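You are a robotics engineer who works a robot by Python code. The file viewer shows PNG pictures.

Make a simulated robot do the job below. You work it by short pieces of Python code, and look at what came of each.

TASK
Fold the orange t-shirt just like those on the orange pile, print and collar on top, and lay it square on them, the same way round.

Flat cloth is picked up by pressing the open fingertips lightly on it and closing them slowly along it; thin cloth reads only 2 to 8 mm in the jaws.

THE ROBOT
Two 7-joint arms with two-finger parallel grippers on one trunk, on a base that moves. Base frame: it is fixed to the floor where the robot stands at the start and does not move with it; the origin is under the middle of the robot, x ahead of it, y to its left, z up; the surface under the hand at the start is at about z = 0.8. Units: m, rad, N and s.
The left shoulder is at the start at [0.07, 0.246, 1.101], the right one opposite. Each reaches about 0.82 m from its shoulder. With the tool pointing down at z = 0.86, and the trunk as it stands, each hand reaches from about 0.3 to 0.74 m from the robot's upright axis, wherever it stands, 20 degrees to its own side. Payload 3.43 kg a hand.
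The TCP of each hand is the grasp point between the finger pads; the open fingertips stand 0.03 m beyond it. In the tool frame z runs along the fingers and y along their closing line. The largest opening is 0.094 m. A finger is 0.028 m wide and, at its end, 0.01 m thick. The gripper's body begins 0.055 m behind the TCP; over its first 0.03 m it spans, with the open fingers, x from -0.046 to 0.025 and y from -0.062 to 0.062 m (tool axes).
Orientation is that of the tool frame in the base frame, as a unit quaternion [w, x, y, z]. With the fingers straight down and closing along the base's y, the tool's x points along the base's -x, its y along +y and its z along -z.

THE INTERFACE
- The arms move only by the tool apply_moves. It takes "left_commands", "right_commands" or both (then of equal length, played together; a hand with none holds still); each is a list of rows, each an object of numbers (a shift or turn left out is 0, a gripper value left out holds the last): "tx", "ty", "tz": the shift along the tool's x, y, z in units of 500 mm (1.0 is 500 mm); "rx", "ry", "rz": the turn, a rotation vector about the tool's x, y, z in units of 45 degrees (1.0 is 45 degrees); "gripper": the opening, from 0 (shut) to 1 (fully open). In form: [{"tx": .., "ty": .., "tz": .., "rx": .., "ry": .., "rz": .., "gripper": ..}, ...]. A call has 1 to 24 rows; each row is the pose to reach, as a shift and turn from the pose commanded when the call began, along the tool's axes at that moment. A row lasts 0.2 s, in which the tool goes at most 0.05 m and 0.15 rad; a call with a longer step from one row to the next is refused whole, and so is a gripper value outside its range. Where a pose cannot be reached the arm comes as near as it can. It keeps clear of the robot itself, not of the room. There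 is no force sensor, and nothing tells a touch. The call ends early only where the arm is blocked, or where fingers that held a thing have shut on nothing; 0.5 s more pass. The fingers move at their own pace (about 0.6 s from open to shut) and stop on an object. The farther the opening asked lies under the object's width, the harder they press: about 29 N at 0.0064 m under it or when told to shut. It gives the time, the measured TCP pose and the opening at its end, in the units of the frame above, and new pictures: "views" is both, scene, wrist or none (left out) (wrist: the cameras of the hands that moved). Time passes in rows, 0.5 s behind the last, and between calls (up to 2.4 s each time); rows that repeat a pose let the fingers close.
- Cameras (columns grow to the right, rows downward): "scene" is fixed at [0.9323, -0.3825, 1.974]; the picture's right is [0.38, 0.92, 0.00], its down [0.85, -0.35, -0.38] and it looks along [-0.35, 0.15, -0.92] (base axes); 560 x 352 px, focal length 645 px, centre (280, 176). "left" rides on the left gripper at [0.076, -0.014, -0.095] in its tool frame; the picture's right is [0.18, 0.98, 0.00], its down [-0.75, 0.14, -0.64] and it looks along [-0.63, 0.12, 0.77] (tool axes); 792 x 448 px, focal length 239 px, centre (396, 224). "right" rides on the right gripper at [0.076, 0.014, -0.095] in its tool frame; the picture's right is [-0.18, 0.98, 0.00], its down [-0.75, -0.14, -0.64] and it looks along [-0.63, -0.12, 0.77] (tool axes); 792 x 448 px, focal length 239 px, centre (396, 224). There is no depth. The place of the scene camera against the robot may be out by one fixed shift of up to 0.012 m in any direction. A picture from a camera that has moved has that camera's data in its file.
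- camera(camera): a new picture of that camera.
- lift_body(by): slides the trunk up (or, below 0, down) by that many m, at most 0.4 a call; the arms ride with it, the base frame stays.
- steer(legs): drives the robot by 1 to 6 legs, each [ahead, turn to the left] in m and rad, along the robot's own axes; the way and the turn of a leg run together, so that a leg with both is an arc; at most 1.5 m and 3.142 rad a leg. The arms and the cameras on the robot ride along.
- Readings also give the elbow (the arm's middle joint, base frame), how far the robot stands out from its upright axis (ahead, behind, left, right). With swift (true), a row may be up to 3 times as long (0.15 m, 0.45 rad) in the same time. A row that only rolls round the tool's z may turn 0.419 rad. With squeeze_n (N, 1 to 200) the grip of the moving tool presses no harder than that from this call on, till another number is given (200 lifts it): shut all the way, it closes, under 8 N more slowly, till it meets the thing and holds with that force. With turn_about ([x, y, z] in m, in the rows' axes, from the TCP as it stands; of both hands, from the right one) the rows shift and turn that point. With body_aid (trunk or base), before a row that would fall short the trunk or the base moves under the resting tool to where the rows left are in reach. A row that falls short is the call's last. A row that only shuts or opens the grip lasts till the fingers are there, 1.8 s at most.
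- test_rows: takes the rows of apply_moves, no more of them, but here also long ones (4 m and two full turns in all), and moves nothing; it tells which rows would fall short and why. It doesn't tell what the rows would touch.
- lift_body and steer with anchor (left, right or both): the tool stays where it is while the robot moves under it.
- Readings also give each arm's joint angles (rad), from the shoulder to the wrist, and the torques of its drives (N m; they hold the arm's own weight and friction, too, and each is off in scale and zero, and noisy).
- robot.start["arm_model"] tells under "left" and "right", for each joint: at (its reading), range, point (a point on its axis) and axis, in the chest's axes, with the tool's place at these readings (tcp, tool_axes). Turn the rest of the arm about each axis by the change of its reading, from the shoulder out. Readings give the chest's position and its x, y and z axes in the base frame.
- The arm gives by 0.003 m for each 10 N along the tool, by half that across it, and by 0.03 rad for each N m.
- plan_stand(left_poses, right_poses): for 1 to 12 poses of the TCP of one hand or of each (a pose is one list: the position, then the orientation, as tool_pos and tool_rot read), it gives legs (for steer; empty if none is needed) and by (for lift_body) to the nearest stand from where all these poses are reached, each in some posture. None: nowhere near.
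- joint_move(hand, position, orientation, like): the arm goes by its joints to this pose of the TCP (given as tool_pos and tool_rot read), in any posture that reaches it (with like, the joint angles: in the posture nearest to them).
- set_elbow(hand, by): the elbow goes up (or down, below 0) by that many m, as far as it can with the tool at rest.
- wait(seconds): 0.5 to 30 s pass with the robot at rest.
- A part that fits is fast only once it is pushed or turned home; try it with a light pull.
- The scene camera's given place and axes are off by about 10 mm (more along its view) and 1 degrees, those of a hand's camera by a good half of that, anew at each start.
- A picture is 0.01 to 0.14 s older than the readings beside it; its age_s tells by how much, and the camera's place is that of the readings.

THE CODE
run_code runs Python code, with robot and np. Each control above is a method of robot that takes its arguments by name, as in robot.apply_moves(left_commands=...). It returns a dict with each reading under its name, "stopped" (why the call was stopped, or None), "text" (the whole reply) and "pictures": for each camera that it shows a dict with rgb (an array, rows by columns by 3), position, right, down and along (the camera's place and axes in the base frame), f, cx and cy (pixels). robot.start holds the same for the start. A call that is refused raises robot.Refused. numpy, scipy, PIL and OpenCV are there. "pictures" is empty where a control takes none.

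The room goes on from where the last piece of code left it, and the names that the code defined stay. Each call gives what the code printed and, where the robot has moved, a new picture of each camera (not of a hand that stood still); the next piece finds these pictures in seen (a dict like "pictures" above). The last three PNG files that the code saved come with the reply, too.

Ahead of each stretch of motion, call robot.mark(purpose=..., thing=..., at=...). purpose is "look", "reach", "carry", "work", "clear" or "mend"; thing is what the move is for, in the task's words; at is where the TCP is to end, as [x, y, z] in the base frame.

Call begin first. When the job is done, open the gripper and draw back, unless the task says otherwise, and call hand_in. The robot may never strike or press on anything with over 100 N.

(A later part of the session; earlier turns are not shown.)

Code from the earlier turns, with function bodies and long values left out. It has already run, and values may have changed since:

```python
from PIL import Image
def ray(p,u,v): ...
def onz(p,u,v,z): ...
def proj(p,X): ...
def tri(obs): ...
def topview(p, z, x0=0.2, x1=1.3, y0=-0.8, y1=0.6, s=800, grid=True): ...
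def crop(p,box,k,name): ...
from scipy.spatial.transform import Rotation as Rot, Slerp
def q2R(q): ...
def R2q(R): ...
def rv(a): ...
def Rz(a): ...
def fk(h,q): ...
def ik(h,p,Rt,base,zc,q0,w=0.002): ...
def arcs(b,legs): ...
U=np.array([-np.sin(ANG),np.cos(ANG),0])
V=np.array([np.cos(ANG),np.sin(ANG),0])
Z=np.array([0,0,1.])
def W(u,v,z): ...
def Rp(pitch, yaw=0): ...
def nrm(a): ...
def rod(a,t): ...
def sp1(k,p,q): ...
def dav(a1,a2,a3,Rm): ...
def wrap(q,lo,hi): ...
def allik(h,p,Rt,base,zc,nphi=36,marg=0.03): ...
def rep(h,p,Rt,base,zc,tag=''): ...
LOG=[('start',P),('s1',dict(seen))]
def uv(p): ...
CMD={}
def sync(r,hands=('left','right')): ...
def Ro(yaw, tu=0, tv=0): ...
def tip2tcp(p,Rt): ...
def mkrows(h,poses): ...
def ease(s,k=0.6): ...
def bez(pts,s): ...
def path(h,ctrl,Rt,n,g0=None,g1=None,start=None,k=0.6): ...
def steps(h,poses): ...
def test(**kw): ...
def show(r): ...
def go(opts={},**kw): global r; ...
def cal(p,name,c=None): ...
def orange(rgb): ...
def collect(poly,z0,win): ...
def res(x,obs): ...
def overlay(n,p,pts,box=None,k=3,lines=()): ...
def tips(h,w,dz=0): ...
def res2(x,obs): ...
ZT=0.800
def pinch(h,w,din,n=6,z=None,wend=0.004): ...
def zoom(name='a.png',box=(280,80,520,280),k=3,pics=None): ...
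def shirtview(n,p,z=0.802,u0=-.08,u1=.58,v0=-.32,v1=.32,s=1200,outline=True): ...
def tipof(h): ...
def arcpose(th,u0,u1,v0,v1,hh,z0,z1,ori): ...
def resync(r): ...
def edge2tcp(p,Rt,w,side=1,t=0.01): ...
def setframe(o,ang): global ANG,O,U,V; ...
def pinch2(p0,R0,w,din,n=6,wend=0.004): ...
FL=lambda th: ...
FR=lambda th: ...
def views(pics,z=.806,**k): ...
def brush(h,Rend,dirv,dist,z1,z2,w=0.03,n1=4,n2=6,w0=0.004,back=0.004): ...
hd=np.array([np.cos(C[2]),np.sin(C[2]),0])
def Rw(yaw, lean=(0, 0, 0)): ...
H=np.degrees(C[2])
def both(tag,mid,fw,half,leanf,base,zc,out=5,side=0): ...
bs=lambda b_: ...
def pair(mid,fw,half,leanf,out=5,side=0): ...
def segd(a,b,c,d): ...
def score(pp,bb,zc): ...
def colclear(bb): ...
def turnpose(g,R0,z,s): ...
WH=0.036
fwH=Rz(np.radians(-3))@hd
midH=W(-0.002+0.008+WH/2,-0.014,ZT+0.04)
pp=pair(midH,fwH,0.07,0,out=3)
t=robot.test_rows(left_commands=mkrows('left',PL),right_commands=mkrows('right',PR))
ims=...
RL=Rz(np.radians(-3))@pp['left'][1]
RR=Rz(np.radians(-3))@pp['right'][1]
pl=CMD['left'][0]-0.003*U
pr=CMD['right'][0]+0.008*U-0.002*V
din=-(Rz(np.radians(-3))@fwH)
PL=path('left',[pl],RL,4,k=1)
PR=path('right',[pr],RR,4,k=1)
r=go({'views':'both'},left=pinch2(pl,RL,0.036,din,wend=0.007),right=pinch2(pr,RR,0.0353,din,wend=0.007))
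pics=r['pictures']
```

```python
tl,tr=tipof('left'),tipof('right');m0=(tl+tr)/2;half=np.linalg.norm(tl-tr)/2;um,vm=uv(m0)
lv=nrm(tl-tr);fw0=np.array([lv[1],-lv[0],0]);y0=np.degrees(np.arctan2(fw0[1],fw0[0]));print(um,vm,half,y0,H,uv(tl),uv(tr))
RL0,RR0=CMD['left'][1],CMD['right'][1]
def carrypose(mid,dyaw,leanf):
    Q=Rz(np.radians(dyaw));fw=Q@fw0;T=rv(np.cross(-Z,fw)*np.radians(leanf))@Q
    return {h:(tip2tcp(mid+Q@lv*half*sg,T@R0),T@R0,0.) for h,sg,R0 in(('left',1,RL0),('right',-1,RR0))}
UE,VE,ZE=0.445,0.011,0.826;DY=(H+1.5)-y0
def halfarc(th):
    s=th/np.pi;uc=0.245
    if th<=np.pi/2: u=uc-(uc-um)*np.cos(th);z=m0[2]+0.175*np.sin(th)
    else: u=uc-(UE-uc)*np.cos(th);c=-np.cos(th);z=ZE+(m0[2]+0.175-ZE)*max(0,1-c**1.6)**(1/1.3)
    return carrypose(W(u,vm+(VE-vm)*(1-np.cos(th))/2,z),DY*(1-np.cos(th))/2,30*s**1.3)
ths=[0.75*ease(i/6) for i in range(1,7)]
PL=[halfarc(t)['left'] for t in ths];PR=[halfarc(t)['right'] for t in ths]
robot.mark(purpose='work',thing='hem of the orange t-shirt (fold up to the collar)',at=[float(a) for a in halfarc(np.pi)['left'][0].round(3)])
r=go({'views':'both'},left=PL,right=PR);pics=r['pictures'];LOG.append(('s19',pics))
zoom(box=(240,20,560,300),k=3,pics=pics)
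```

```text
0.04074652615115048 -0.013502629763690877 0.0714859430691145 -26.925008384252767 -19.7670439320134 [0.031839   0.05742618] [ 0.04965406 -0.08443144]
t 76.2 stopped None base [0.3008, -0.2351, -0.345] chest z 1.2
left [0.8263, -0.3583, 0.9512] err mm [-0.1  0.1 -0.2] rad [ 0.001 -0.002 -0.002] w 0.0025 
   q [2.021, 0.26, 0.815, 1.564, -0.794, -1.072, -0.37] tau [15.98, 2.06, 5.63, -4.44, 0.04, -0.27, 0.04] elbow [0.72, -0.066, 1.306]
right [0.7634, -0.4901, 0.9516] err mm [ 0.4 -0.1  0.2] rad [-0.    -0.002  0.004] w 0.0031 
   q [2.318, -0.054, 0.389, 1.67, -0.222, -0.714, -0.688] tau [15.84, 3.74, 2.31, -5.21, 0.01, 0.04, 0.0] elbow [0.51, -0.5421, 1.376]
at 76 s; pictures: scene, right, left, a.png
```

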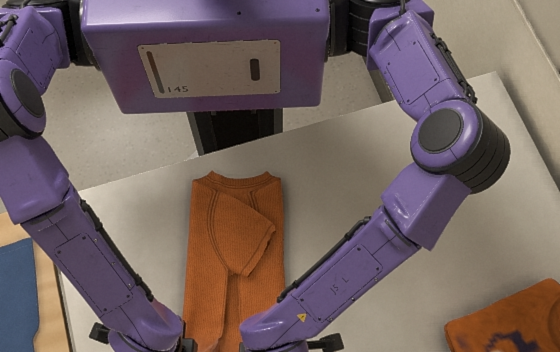

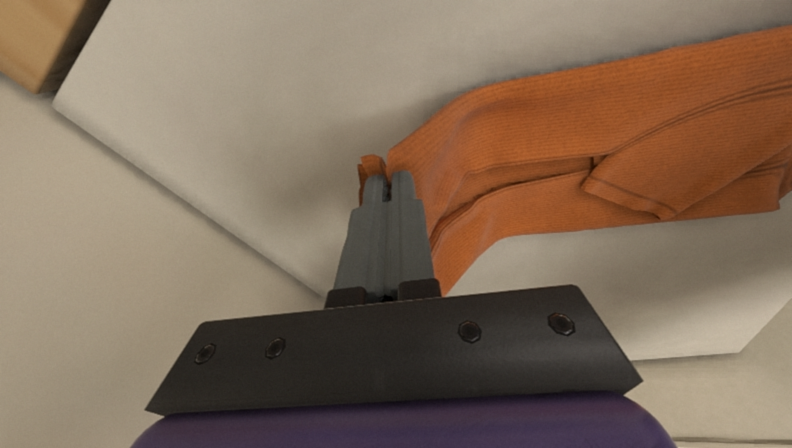

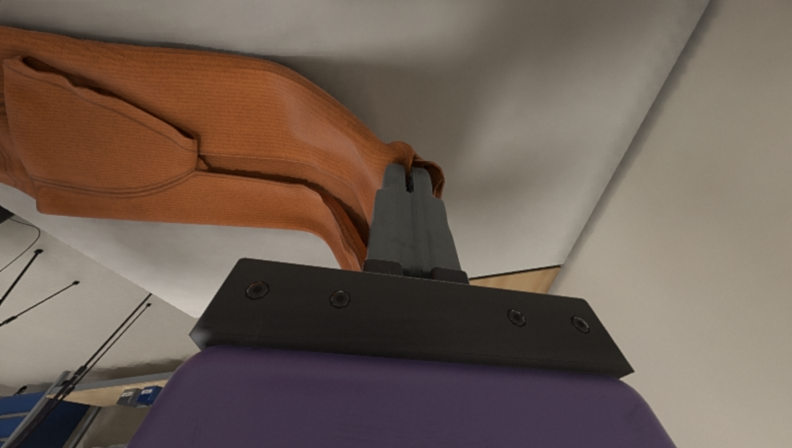

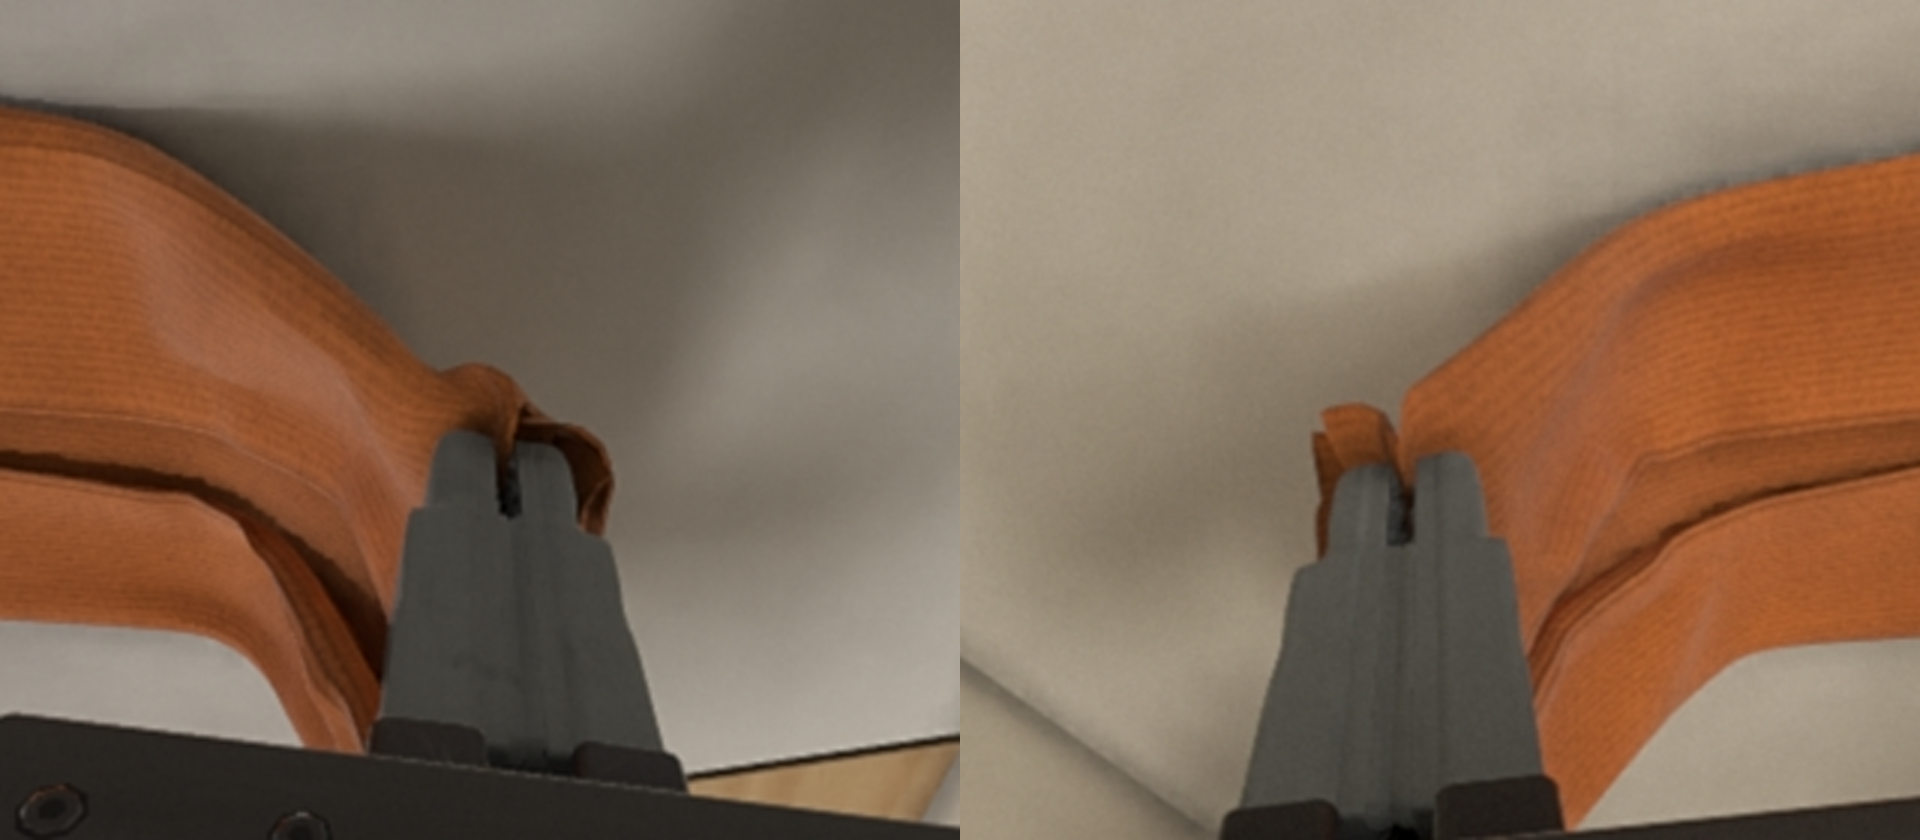

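```python
th1=1.14
ths=[0.75+(th1-0.75)*s_ for s_ in(.25,.55,.82,1)]
r=go(left=[halfarc(t)['left'] for t in ths],right=[halfarc(t)['right'] for t in ths])
r=robot.steer(legs=[[-0.19,0]]);resync(r);show(r)
print(uv((tipof('left')+tipof('right'))/2),tipof('left'))
```

```text
t 77.7 stopped None base [0.3008, -0.2351, -0.345] chest z 1.2018
left [0.7642, -0.3317, 0.9906] err mm [ 0.1 -0.1 -0.3] rad [ 0.001  0.004 -0.001] w 0.0025 
   q [2.246, 0.337, 0.784, 1.916, -0.894, -0.981, -0.154] tau [14.41, 2.37, 5.29, -4.24, -0.15, -0.14, 0.07] elbow [0.696, -0.034, 1.361]
right [0.704, -0.4644, 0.9906] err mm [ 0.2  0.3 -0.3] rad [-0.     0.    -0.001] w 0.0031 
   q [2.578, -0.07, 0.433, 1.983, -0.251, -0.579, -0.635] tau [13.6, 3.79, 1.27, -4.53, -0.18, 0.19, -0.02] elbow [0.462, -0.519, 1.431]
t 80.0 stopped None base [0.124, -0.1691, -0.351] chest z 1.2018
left [0.5871, -0.2671, 0.9902] err mm [-0.6  0.4  0.4] rad [0. 0. 0.] w 0.0025 
   q [2.251, 0.339, 0.782, 1.922, -0.904, -0.974, -0.15] tau [13.69, 1.81, 5.25, -4.26, 0.01, -0.22, -0.02] elbow [0.517, 0.031, 1.362]
right [0.527, -0.4004, 0.99] err mm [-0.6  0.4  0.4] rad [0. 0. 0.] w 0.0031 
   q [2.578, -0.07, 0.433, 1.983, -0.251, -0.579, -0.635] tau [12.97, 4.17, 1.52, -4.95, -0.07, 0.05, 0.02] elbow [0.284, -0.455, 1.431]
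[ 0.34734118 -0.00582272] [ 0.59085916 -0.27079603  0.96014944]
at 80 s; pictures: scene, right, left
```

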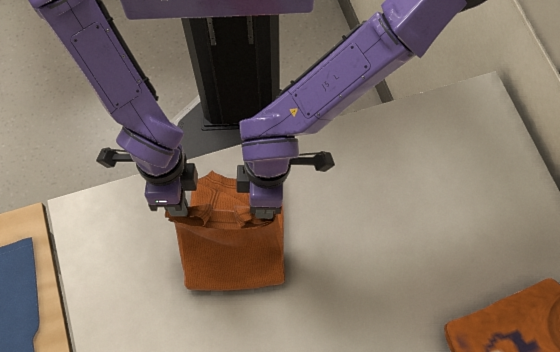

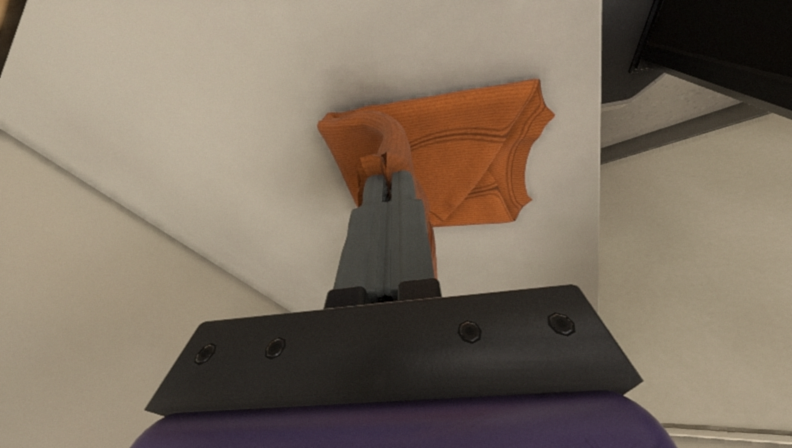

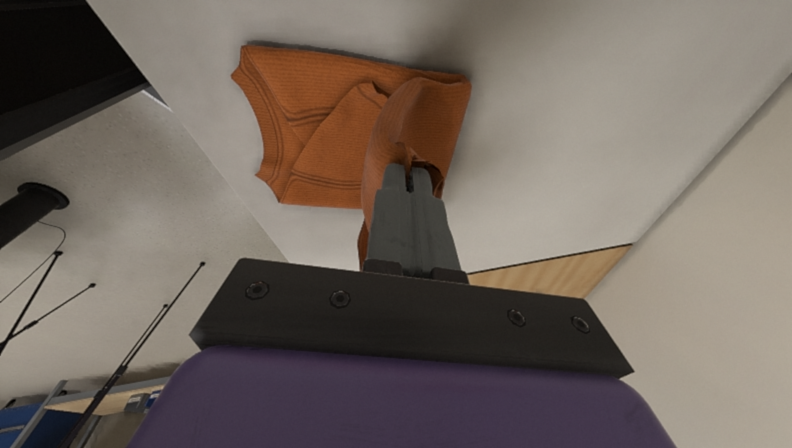

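```python
LOG.append(('s20',dict(seen)));views(seen,u0=.12,u1=.58,v0=-.18,v1=.18);zoom(box=(260,40,560,280),k=3)
```

```text
at 80 s; pictures: b.png, c.png, a.png
```

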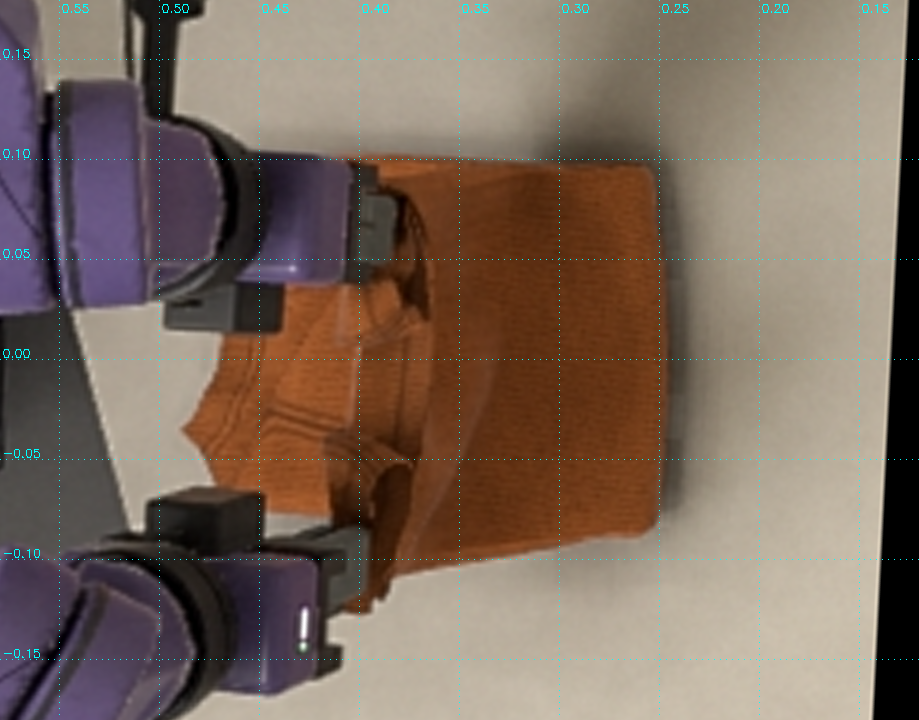

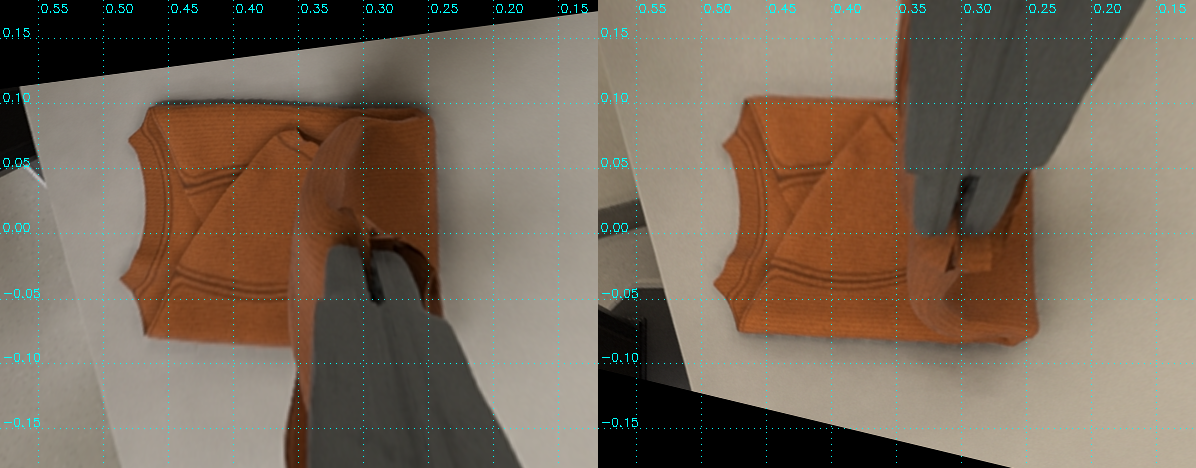

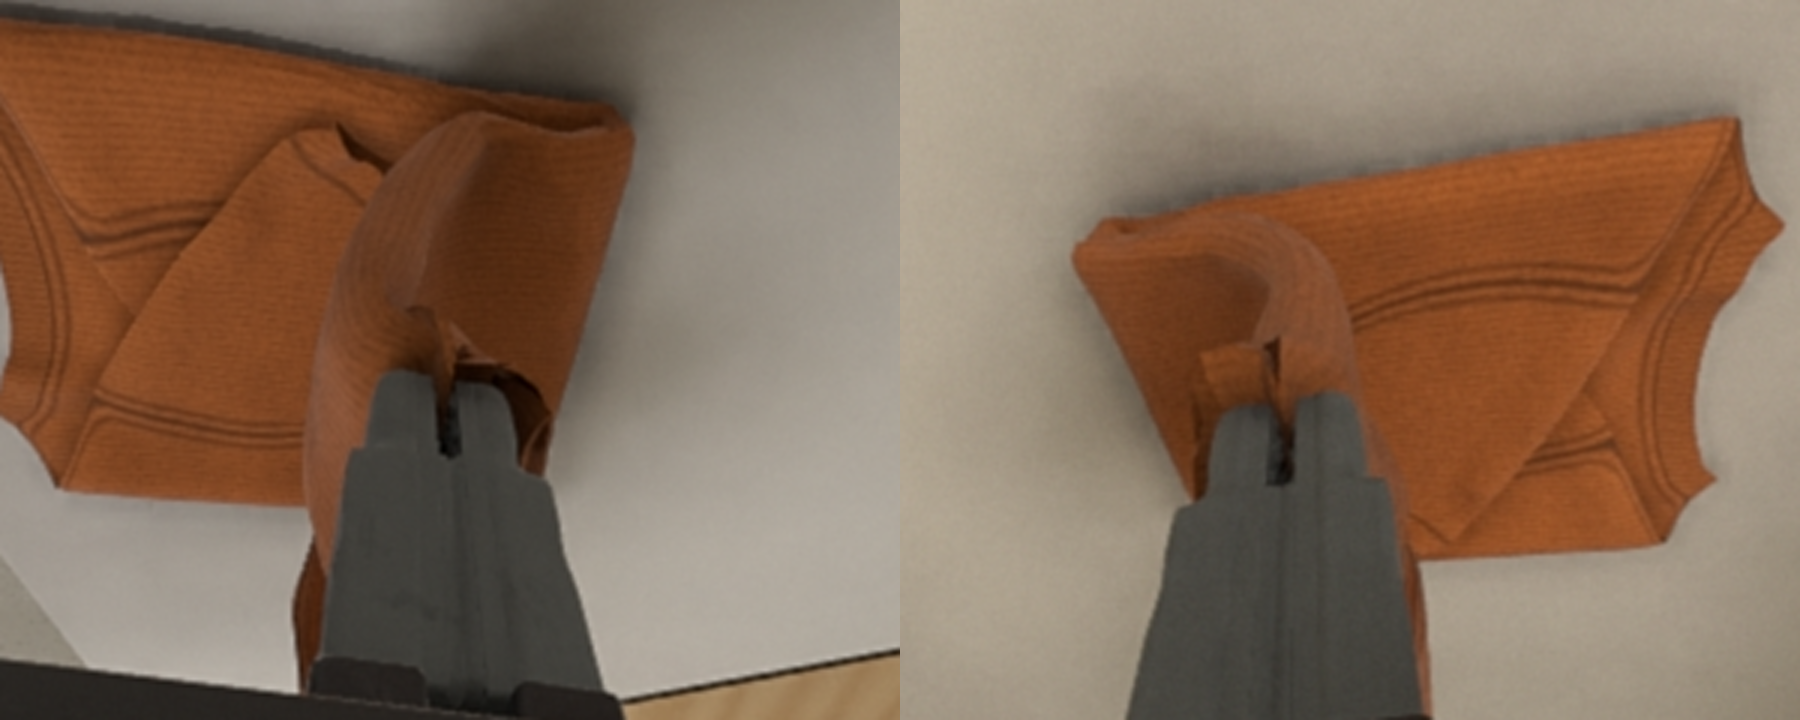

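```python
mS=(tipof('left')+tipof('right'))/2;lv_=nrm(tipof('left')-tipof('right'));dy0=np.degrees(np.arctan2(-lv_[0],lv_[1]))-y0;lean0=30*(th1/np.pi)**1.3
mE=W(0.442,0.011,0.826);DY=(H-2)-y0
def down(s): return carrypose(bez([mS,mS+0.045*U-0.04*Z+0.008*V,mE+0.03*Z-0.008*U,mE],s),dy0+(DY-dy0)*s,lean0+(32-lean0)*s)
ss=[ease(i/9) for i in range(1,10)]
PL=[down(s_)['left'] for s_ in ss];PR=[down(s_)['right'] for s_ in ss]
for h,p in(('left',PL),('right',PR)): print(steps(h,p))
t=robot.test_rows(left_commands=mkrows('left',PL),right_commands=mkrows('right',PR));print(t['text'])
if 'every row is in reach' in t['text']:
    r=go({'views':'both'},left=PL,right=PR);pics=r['pictures'];LOG.append(('s21',pics))
    zoom(box=(260,40,560,280),k=3,pics=pics);views(pics,z=.81,u0=.12,u1=.58,v0=-.18,v1=.18)
```

```text
(np.float64(0.028), 0.061)
(np.float64(0.028), 0.061)
every row is in reach
t 83.1 stopped None base [0.124, -0.1691, -0.351] chest z 1.2021
left [0.4885, -0.2139, 0.853] err mm [-1.8  0.4  1.6] rad [-0.002 -0.    -0.   ] w 0.0025 
   q [1.988, 0.079, 0.565, 2.325, -2.243, -1.164, 1.377] tau [10.96, 1.57, 3.43, 0.97, -0.15, -0.42, 0.02] elbow [0.535, -0.049, 1.297]
right [0.4347, -0.3491, 0.8523] err mm [-1.5  1.   0.9] rad [ 0.002 -0.004 -0.001] w 0.0028 
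   q [2.072, -0.143, 0.576, 2.285, -2.14, -1.084, 1.499] tau [11.07, 2.67, 3.25, 0.65, -0.1, -0.41, 0.04] elbow [0.372, -0.46, 1.317]
at 83 s; pictures: scene, right, left, a.png, b.png, c.png
```

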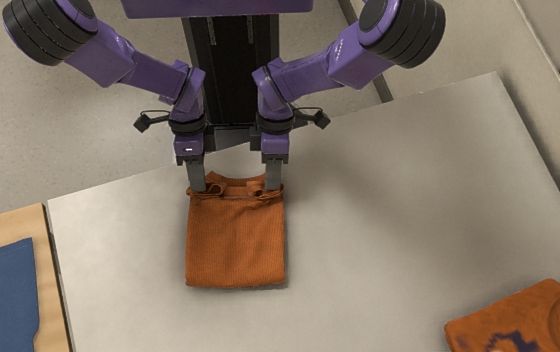

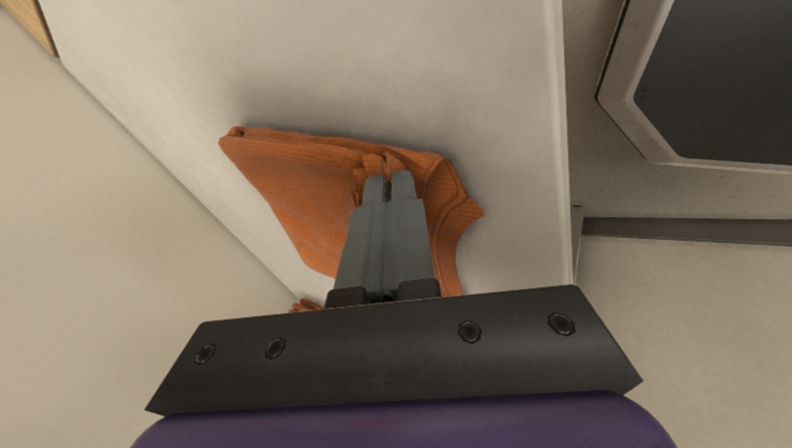

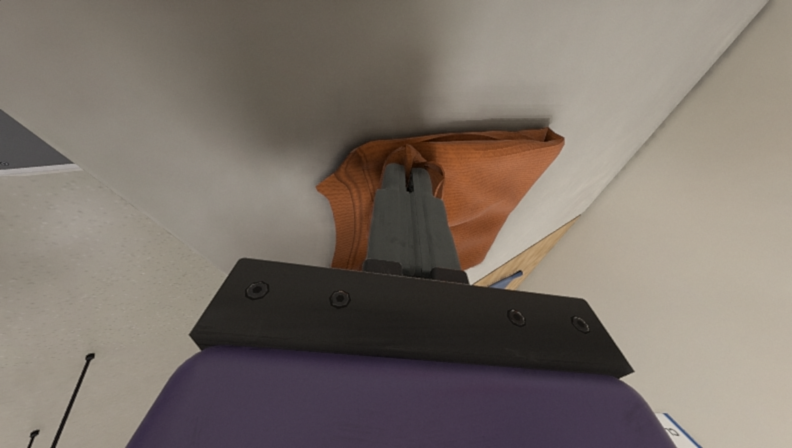

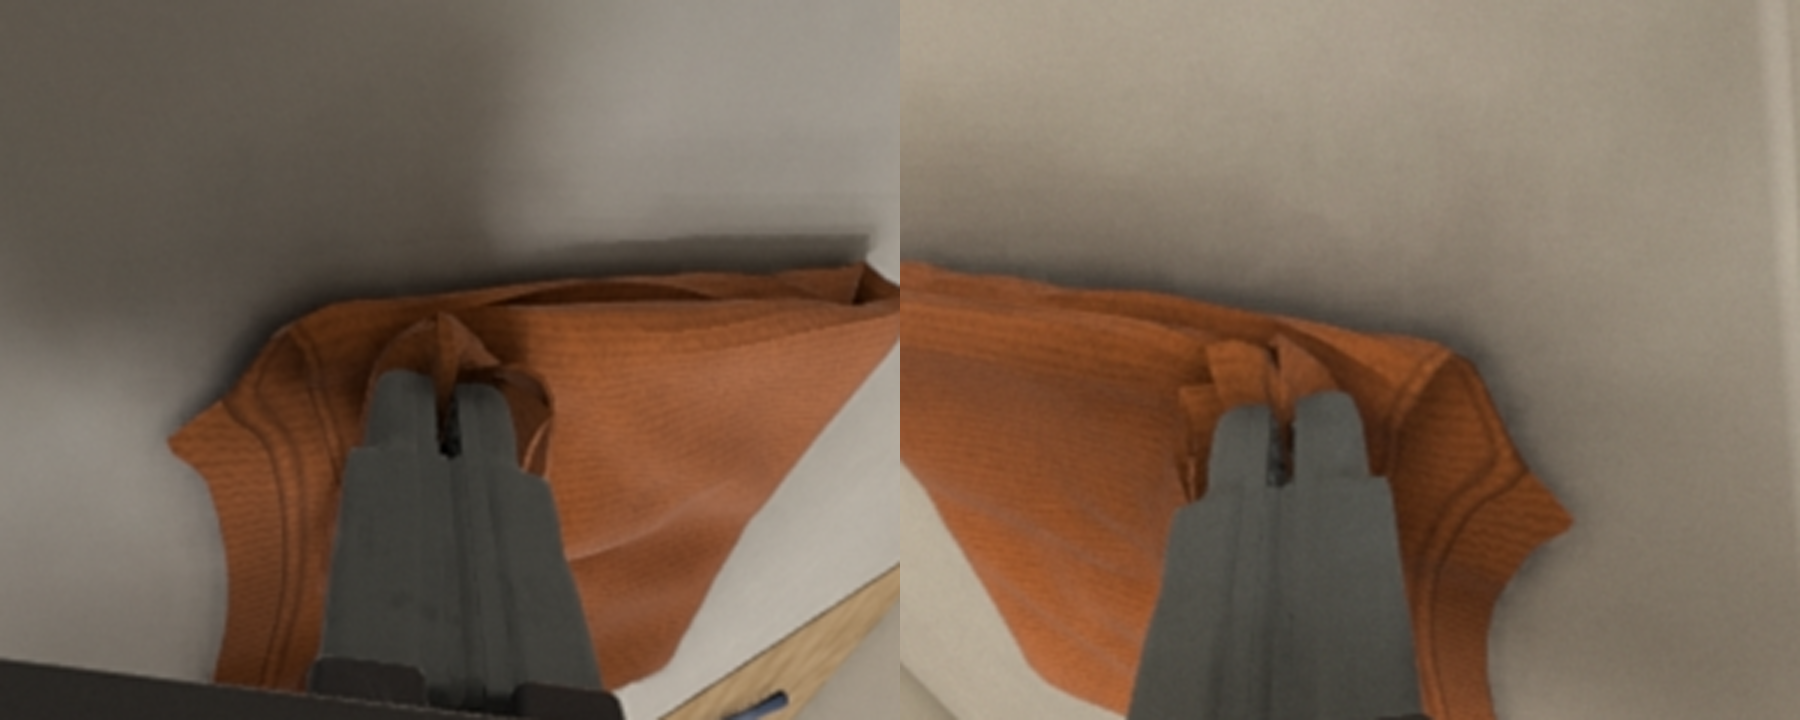

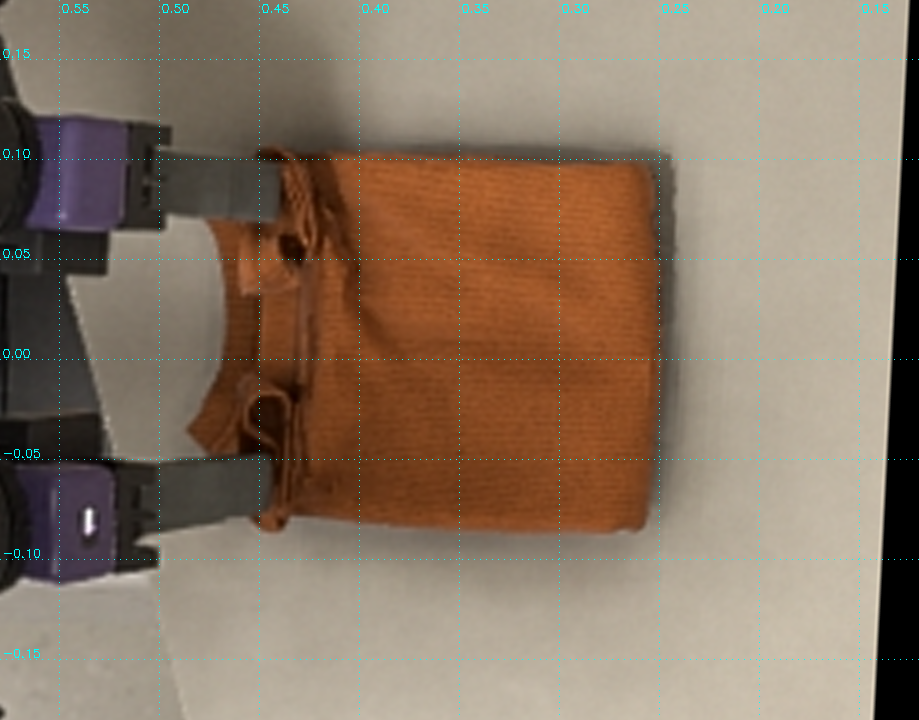

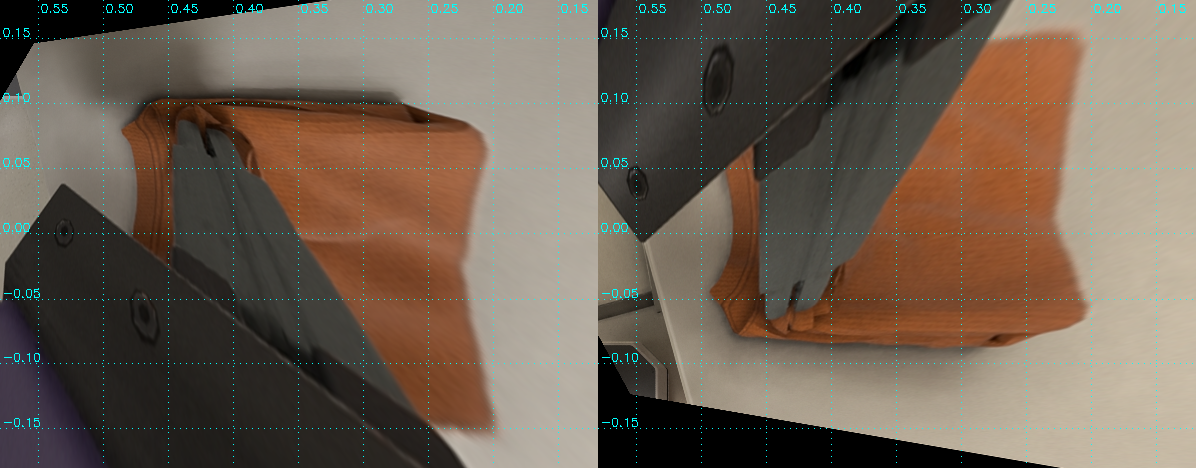

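```python
def brush(h,side,Rend,dirv,dist,z1,z2,w=0.03,n1=5,n2=6,w0=0.003,back=0.004):
    p0,R0=CMD[h];e0=p0+R0@np.array([0,side*w0/2,0.03])
    a=Rot.from_matrix(Rend@R0.T).as_rotvec();out=[]
    for i in range(1,n1+1):
        s=i/n1;Rt=rv(a*s)@R0;wi=w0+(w-w0)*s;e=e0-dirv*back*s;e[2]=e0[2]+(z1-e0[2])*s*s+0.004*np.sin(np.pi*s)
        out.append((e-Rt@np.array([0,side*wi/2,0.03]),Rt,max(wi,0.013)))
    p1=out[-1][0]
    for i in range(1,n2+1):
        s=i/n2;out.append((p1+dirv*dist*s+Z*(z2-z1)*min(1,1.5*s),Rend,w))
    out.append((out[-1][0]+dirv*0.006+0.015*Z,Rend,w));out.append((out[-1][0]+0.03*Z,Rend,w))
    return out
e=carrypose(mE,DY,-3);dirv=Rz(np.radians(-2))@U
PL=brush('left',1,e['left'][1],nrm(dirv-0.12*V),0.075,0.824,0.819,back=0.014);PR=brush('right',-1,e['right'][1],nrm(dirv+0.12*V),0.07,0.824,0.819,back=0.010)
print(CMD['left'][1][:,1]@hd,CMD['right'][1][:,1]@hd)
for h,p in(('left',PL),('right',PR)): print(steps(h,p))
t=robot.test_rows(left_commands=mkrows('left',PL),right_commands=mkrows('right',PR));print(t['text'])
if 'every row is in reach' in t['text']:
    robot.mark(purpose='work',thing='hem of the orange t-shirt (let go, smooth flat)',at=[float(a) for a in PL[-1][0].round(3)])
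    r=go({'views':'both'},left=PL,right=PR);pics=r['pictures'];LOG.append(('s22',pics))
    views(pics,z=.81,u0=.12,u1=.58,v0=-.18,v1=.18)
```

```text
0.8480636854513169 -0.848063685451317
(np.float64(0.03), 0.122)
(np.float64(0.03), 0.122)
every row is in reach
t 86.3 stopped None base [0.124, -0.1691, -0.351] chest z 1.2018
left [0.4269, -0.1975, 0.8958] err mm [-2.1  1.3  1.1] rad [ 0.  0. -0.] w 0.0297 
   q [2.306, 0.075, 0.6, 2.321, -1.147, -0.499, 0.187] tau [10.44, 3.06, 2.83, -1.81, 0.19, -0.21, 0.01] elbow [0.494, -0.036, 1.378]
right [0.3801, -0.3196, 0.8955] err mm [-1.5  0.5  0.8] rad [-0.004 -0.     0.002] w 0.03 
   q [2.311, -0.01, 0.644, 2.283, -1.077, -0.478, 0.213] tau [10.8, 3.85, 3.61, -1.5, 0.04, 0.08, 0.0] elbow [0.329, -0.483, 1.38]
at 86 s; pictures: scene, right, left, b.png, c.png
```

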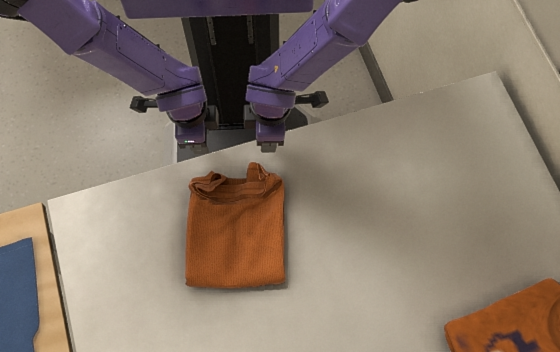

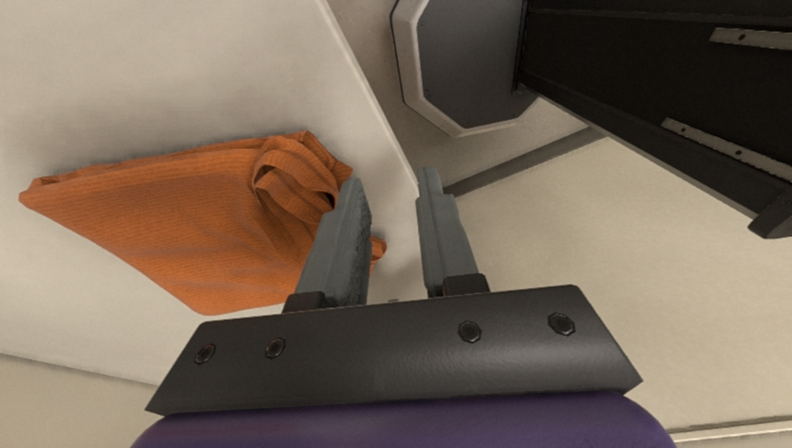

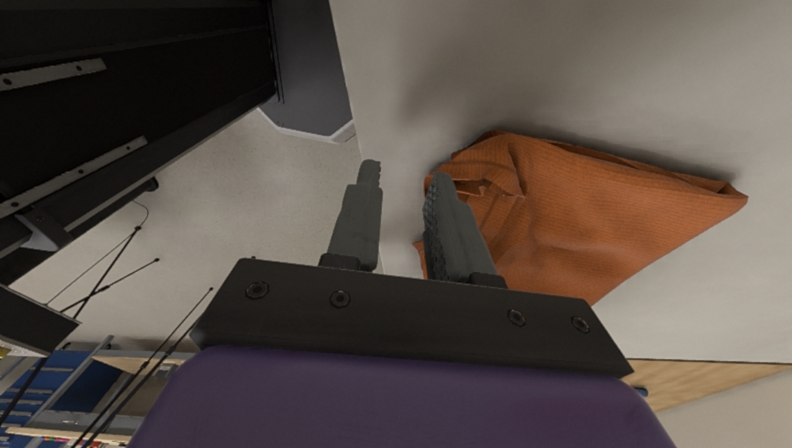

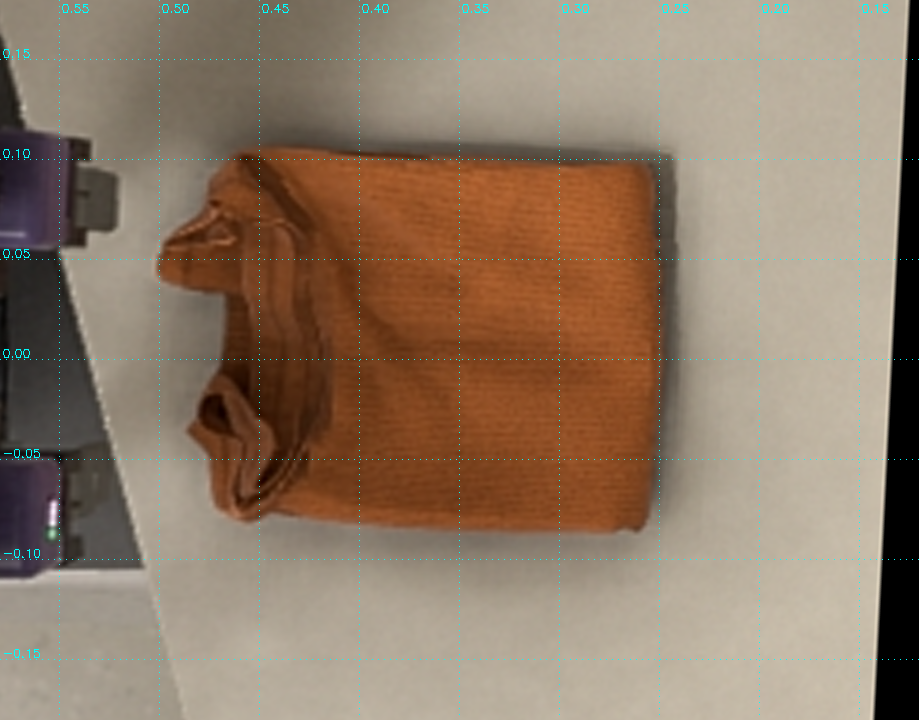

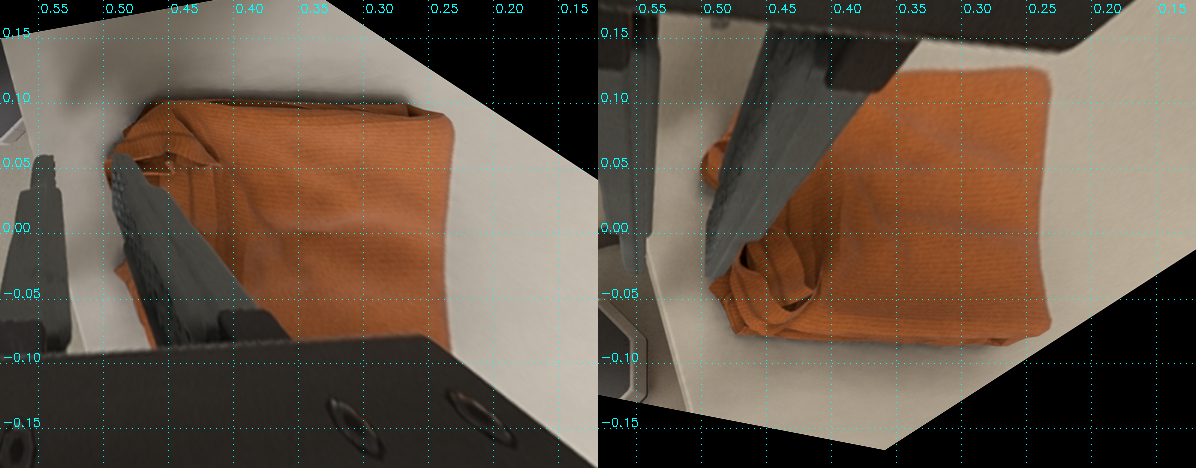

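```python
crop(pics['right'],(220,110,400,280),7,'a.png');crop(pics['left'],(400,110,600,300),6,'b.png');crop(pics['scene'],(175,150,295,230),10,'c.png')
```

```text
at 86 s; pictures: a.png, b.png, c.png
```

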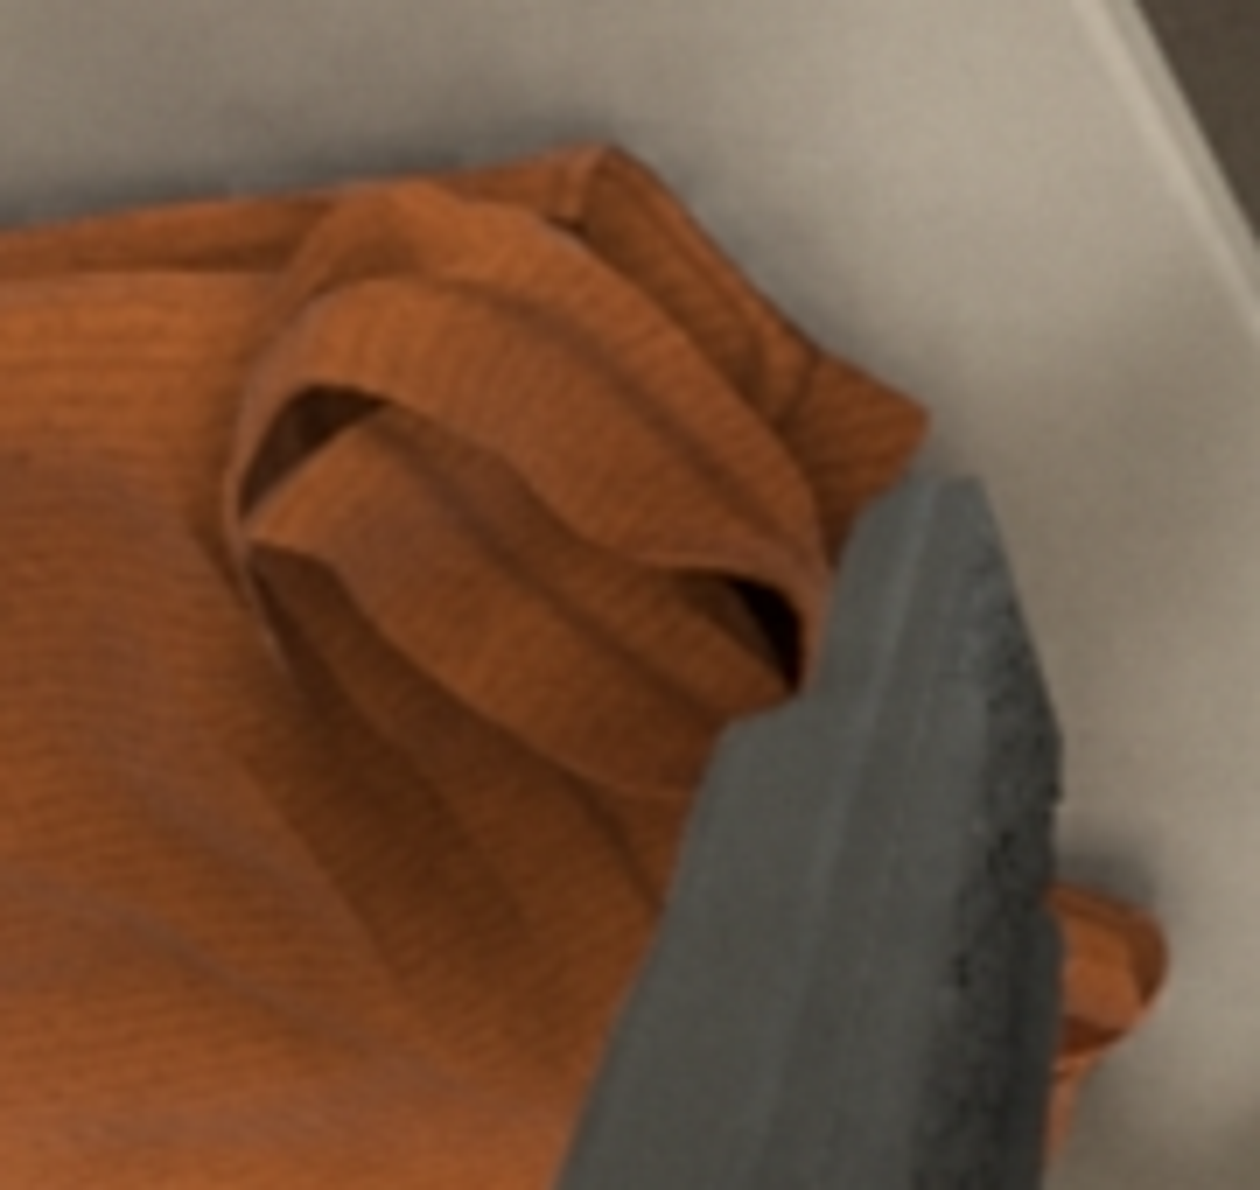

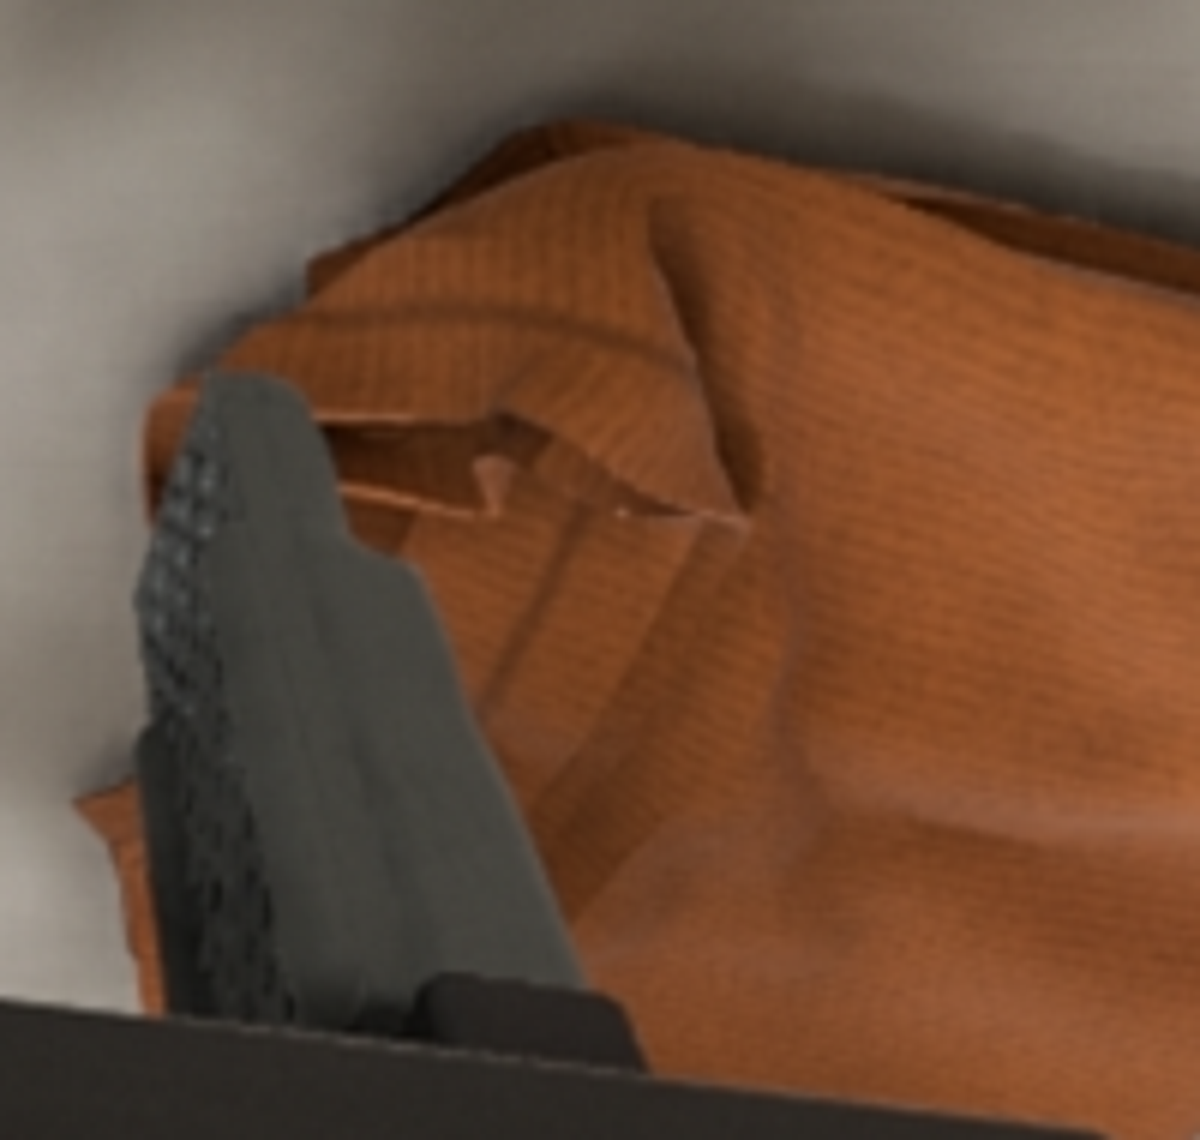

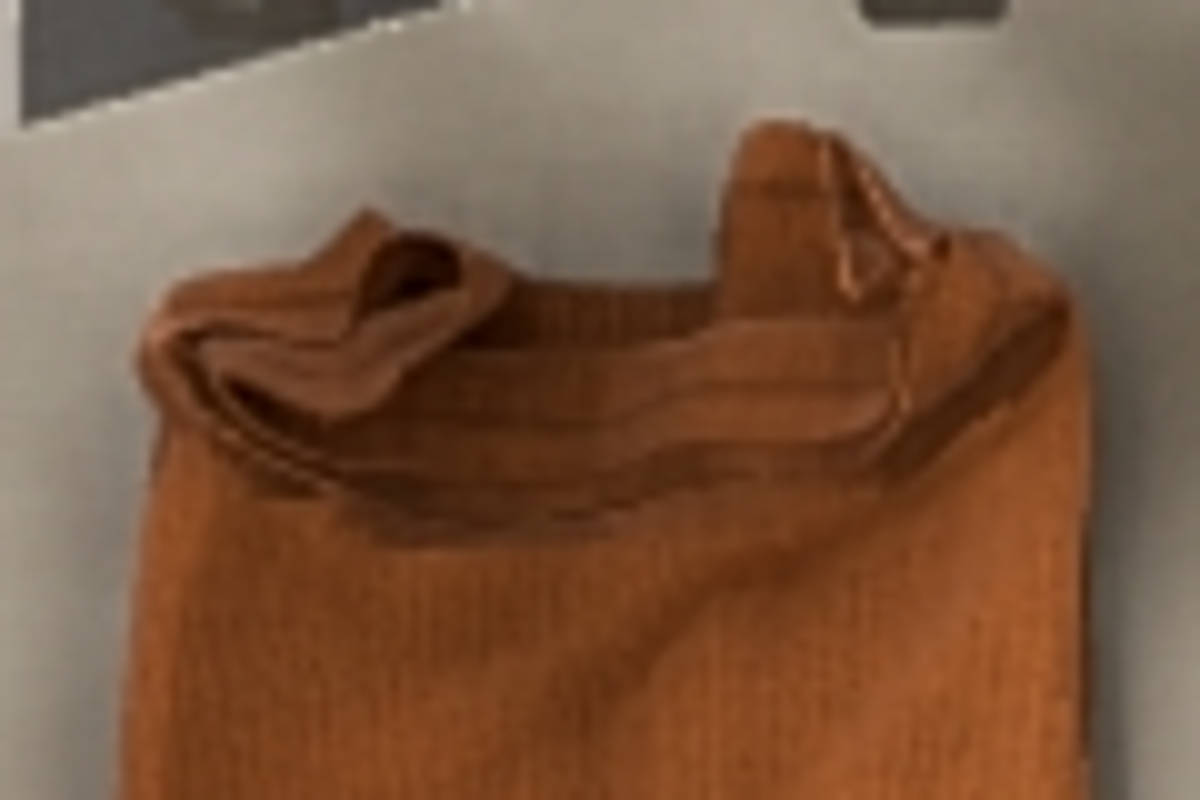

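```python
def lowz(Rt,w,sides=(1,-1)): return min((Rt@[a,s_*(w/2+b_),0.03])[2] for a in(-.013,.013) for b_ in(0.001,.009) for s_ in sides)
fwF=Rz(np.radians(-1.5))@hd;lF=np.array([-fwF[1],fwF[0],0]);yF=np.degrees(np.arctan2(fwF[1],fwF[0]))
WF=0.046;HALF=0.066
def Rgrip(h,leanf,yaw=0,side=0):
    Q=Rz(np.radians(yaw));sg=1 if h=='left' else -1;sl={'left':8,'right':-1}[h]+side
    return Q@rv(np.cross(-Z,fwF)*np.radians(leanf))@Rw(yF-90*sg,-lF*sl)
cF=W(0.252,0.0065,0)
def gripAt(h,leanf,w,inner,zin):
    # inner: xy of the inner finger's pad edge; zin: height of its lowest corner
    Rt=Rgrip(h,leanf);sd=-1 if h=='left' else 1
    p=inner-Rt@np.array([0,sd*w/2,0.03]);p[2]=zin-lowz(Rt,w,(sd,));return p,Rt
inL=cF+lF*HALF-fwF*(WF-0.008);inR=cF-lF*HALF-fwF*(WF-0.008)
def outerlow(h,p,Rt,w): return p[2]+lowz(Rt,w,(1 if h=='left' else -1,))
pl,RL=gripAt('left',-5,WF,inL,0.8062);print('outer finger low',outerlow('left',pl,RL,WF)+.0016)
WS=0.055;RS=Rw(H-2,hd*15)
def sp(u,z): p=W(u,0.008,0)-RS@[0.013,0,0.03];p[2]=z-lowz(RS,WS);return p
PL=path('left',[CMD['left'][0]+0.02*Z+0.08*hd,pl+0.07*Z,pl+0.03*Z],RL,10,0.03,WF)
PL+=path('left',[pl],RL,4,start=PL[-1][:2],k=1)
PR=path('right',[CMD['right'][0]+0.02*Z,sp(.39,.87),sp(.39,.835)],RS,14,0.03,WS,k=.3)
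for h,p in(('left',PL),('right',PR)): print(steps(h,p))
ST=[(sp(u_,z_),RS,None) for u_,z_ in[(.391,.822),(.396,.816),(.408,.8145),(.424,.8145),(.442,.8145),(.46,.814),(.478,.812),(.494,.8105),(.508,.8105),(.516,.83)]]
t=robot.test_rows(left_commands=mkrows('left',PL+[PL[-1]]*10),right_commands=mkrows('right',PR+ST));print(t['text'])
```

```text
outer finger low 0.8029192784061312
(np.float64(0.043), 0.012)
(np.float64(0.018), 0.132)
every row is in reach
at 86 s; pictures: scene
```

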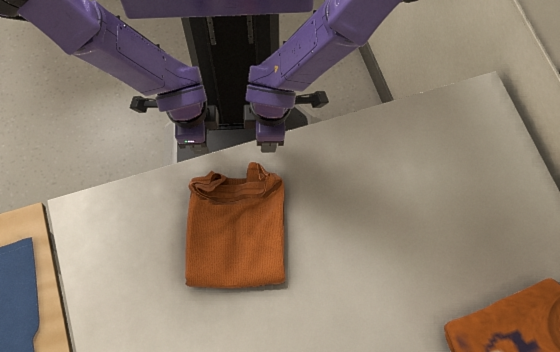

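```python
robot.mark(purpose='mend',thing='turned-back hem of the orange t-shirt (hold the fold, stroke the hem flat)',at=[float(a) for a in ST[-1][0].round(3)])
r=go({'views':'both'},left=PL,right=PR);pics=r['pictures'];LOG.append(('s23',pics))
zoom(box=(260,40,560,280),k=3,pics=pics)
```

```text
t 90.0 stopped None base [0.124, -0.1691, -0.351] chest z 1.2015
left [0.6679, -0.2858, 0.8379] err mm [-1.2  0.9  2.4] rad [-0.     0.002 -0.   ] w 0.0459 
   q [1.689, 0.201, 0.791, 1.211, -0.634, -1.056, -0.616] tau [15.61, 1.01, 4.24, -3.12, 0.03, -0.21, 0.02] elbow [0.558, -0.025, 1.215]
right [0.5292, -0.3101, 0.8683] err mm [-1.1  0.4  0.6] rad [-0.002 -0.002  0.   ] w 0.0543 
   q [2.157, -0.234, 0.606, 1.843, -1.262, -0.59, 1.997] tau [13.89, 4.38, 3.11, -2.91, -0.22, 0.01, 0.06] elbow [0.365, -0.43, 1.335]
at 90 s; pictures: scene, right, left, a.png
```

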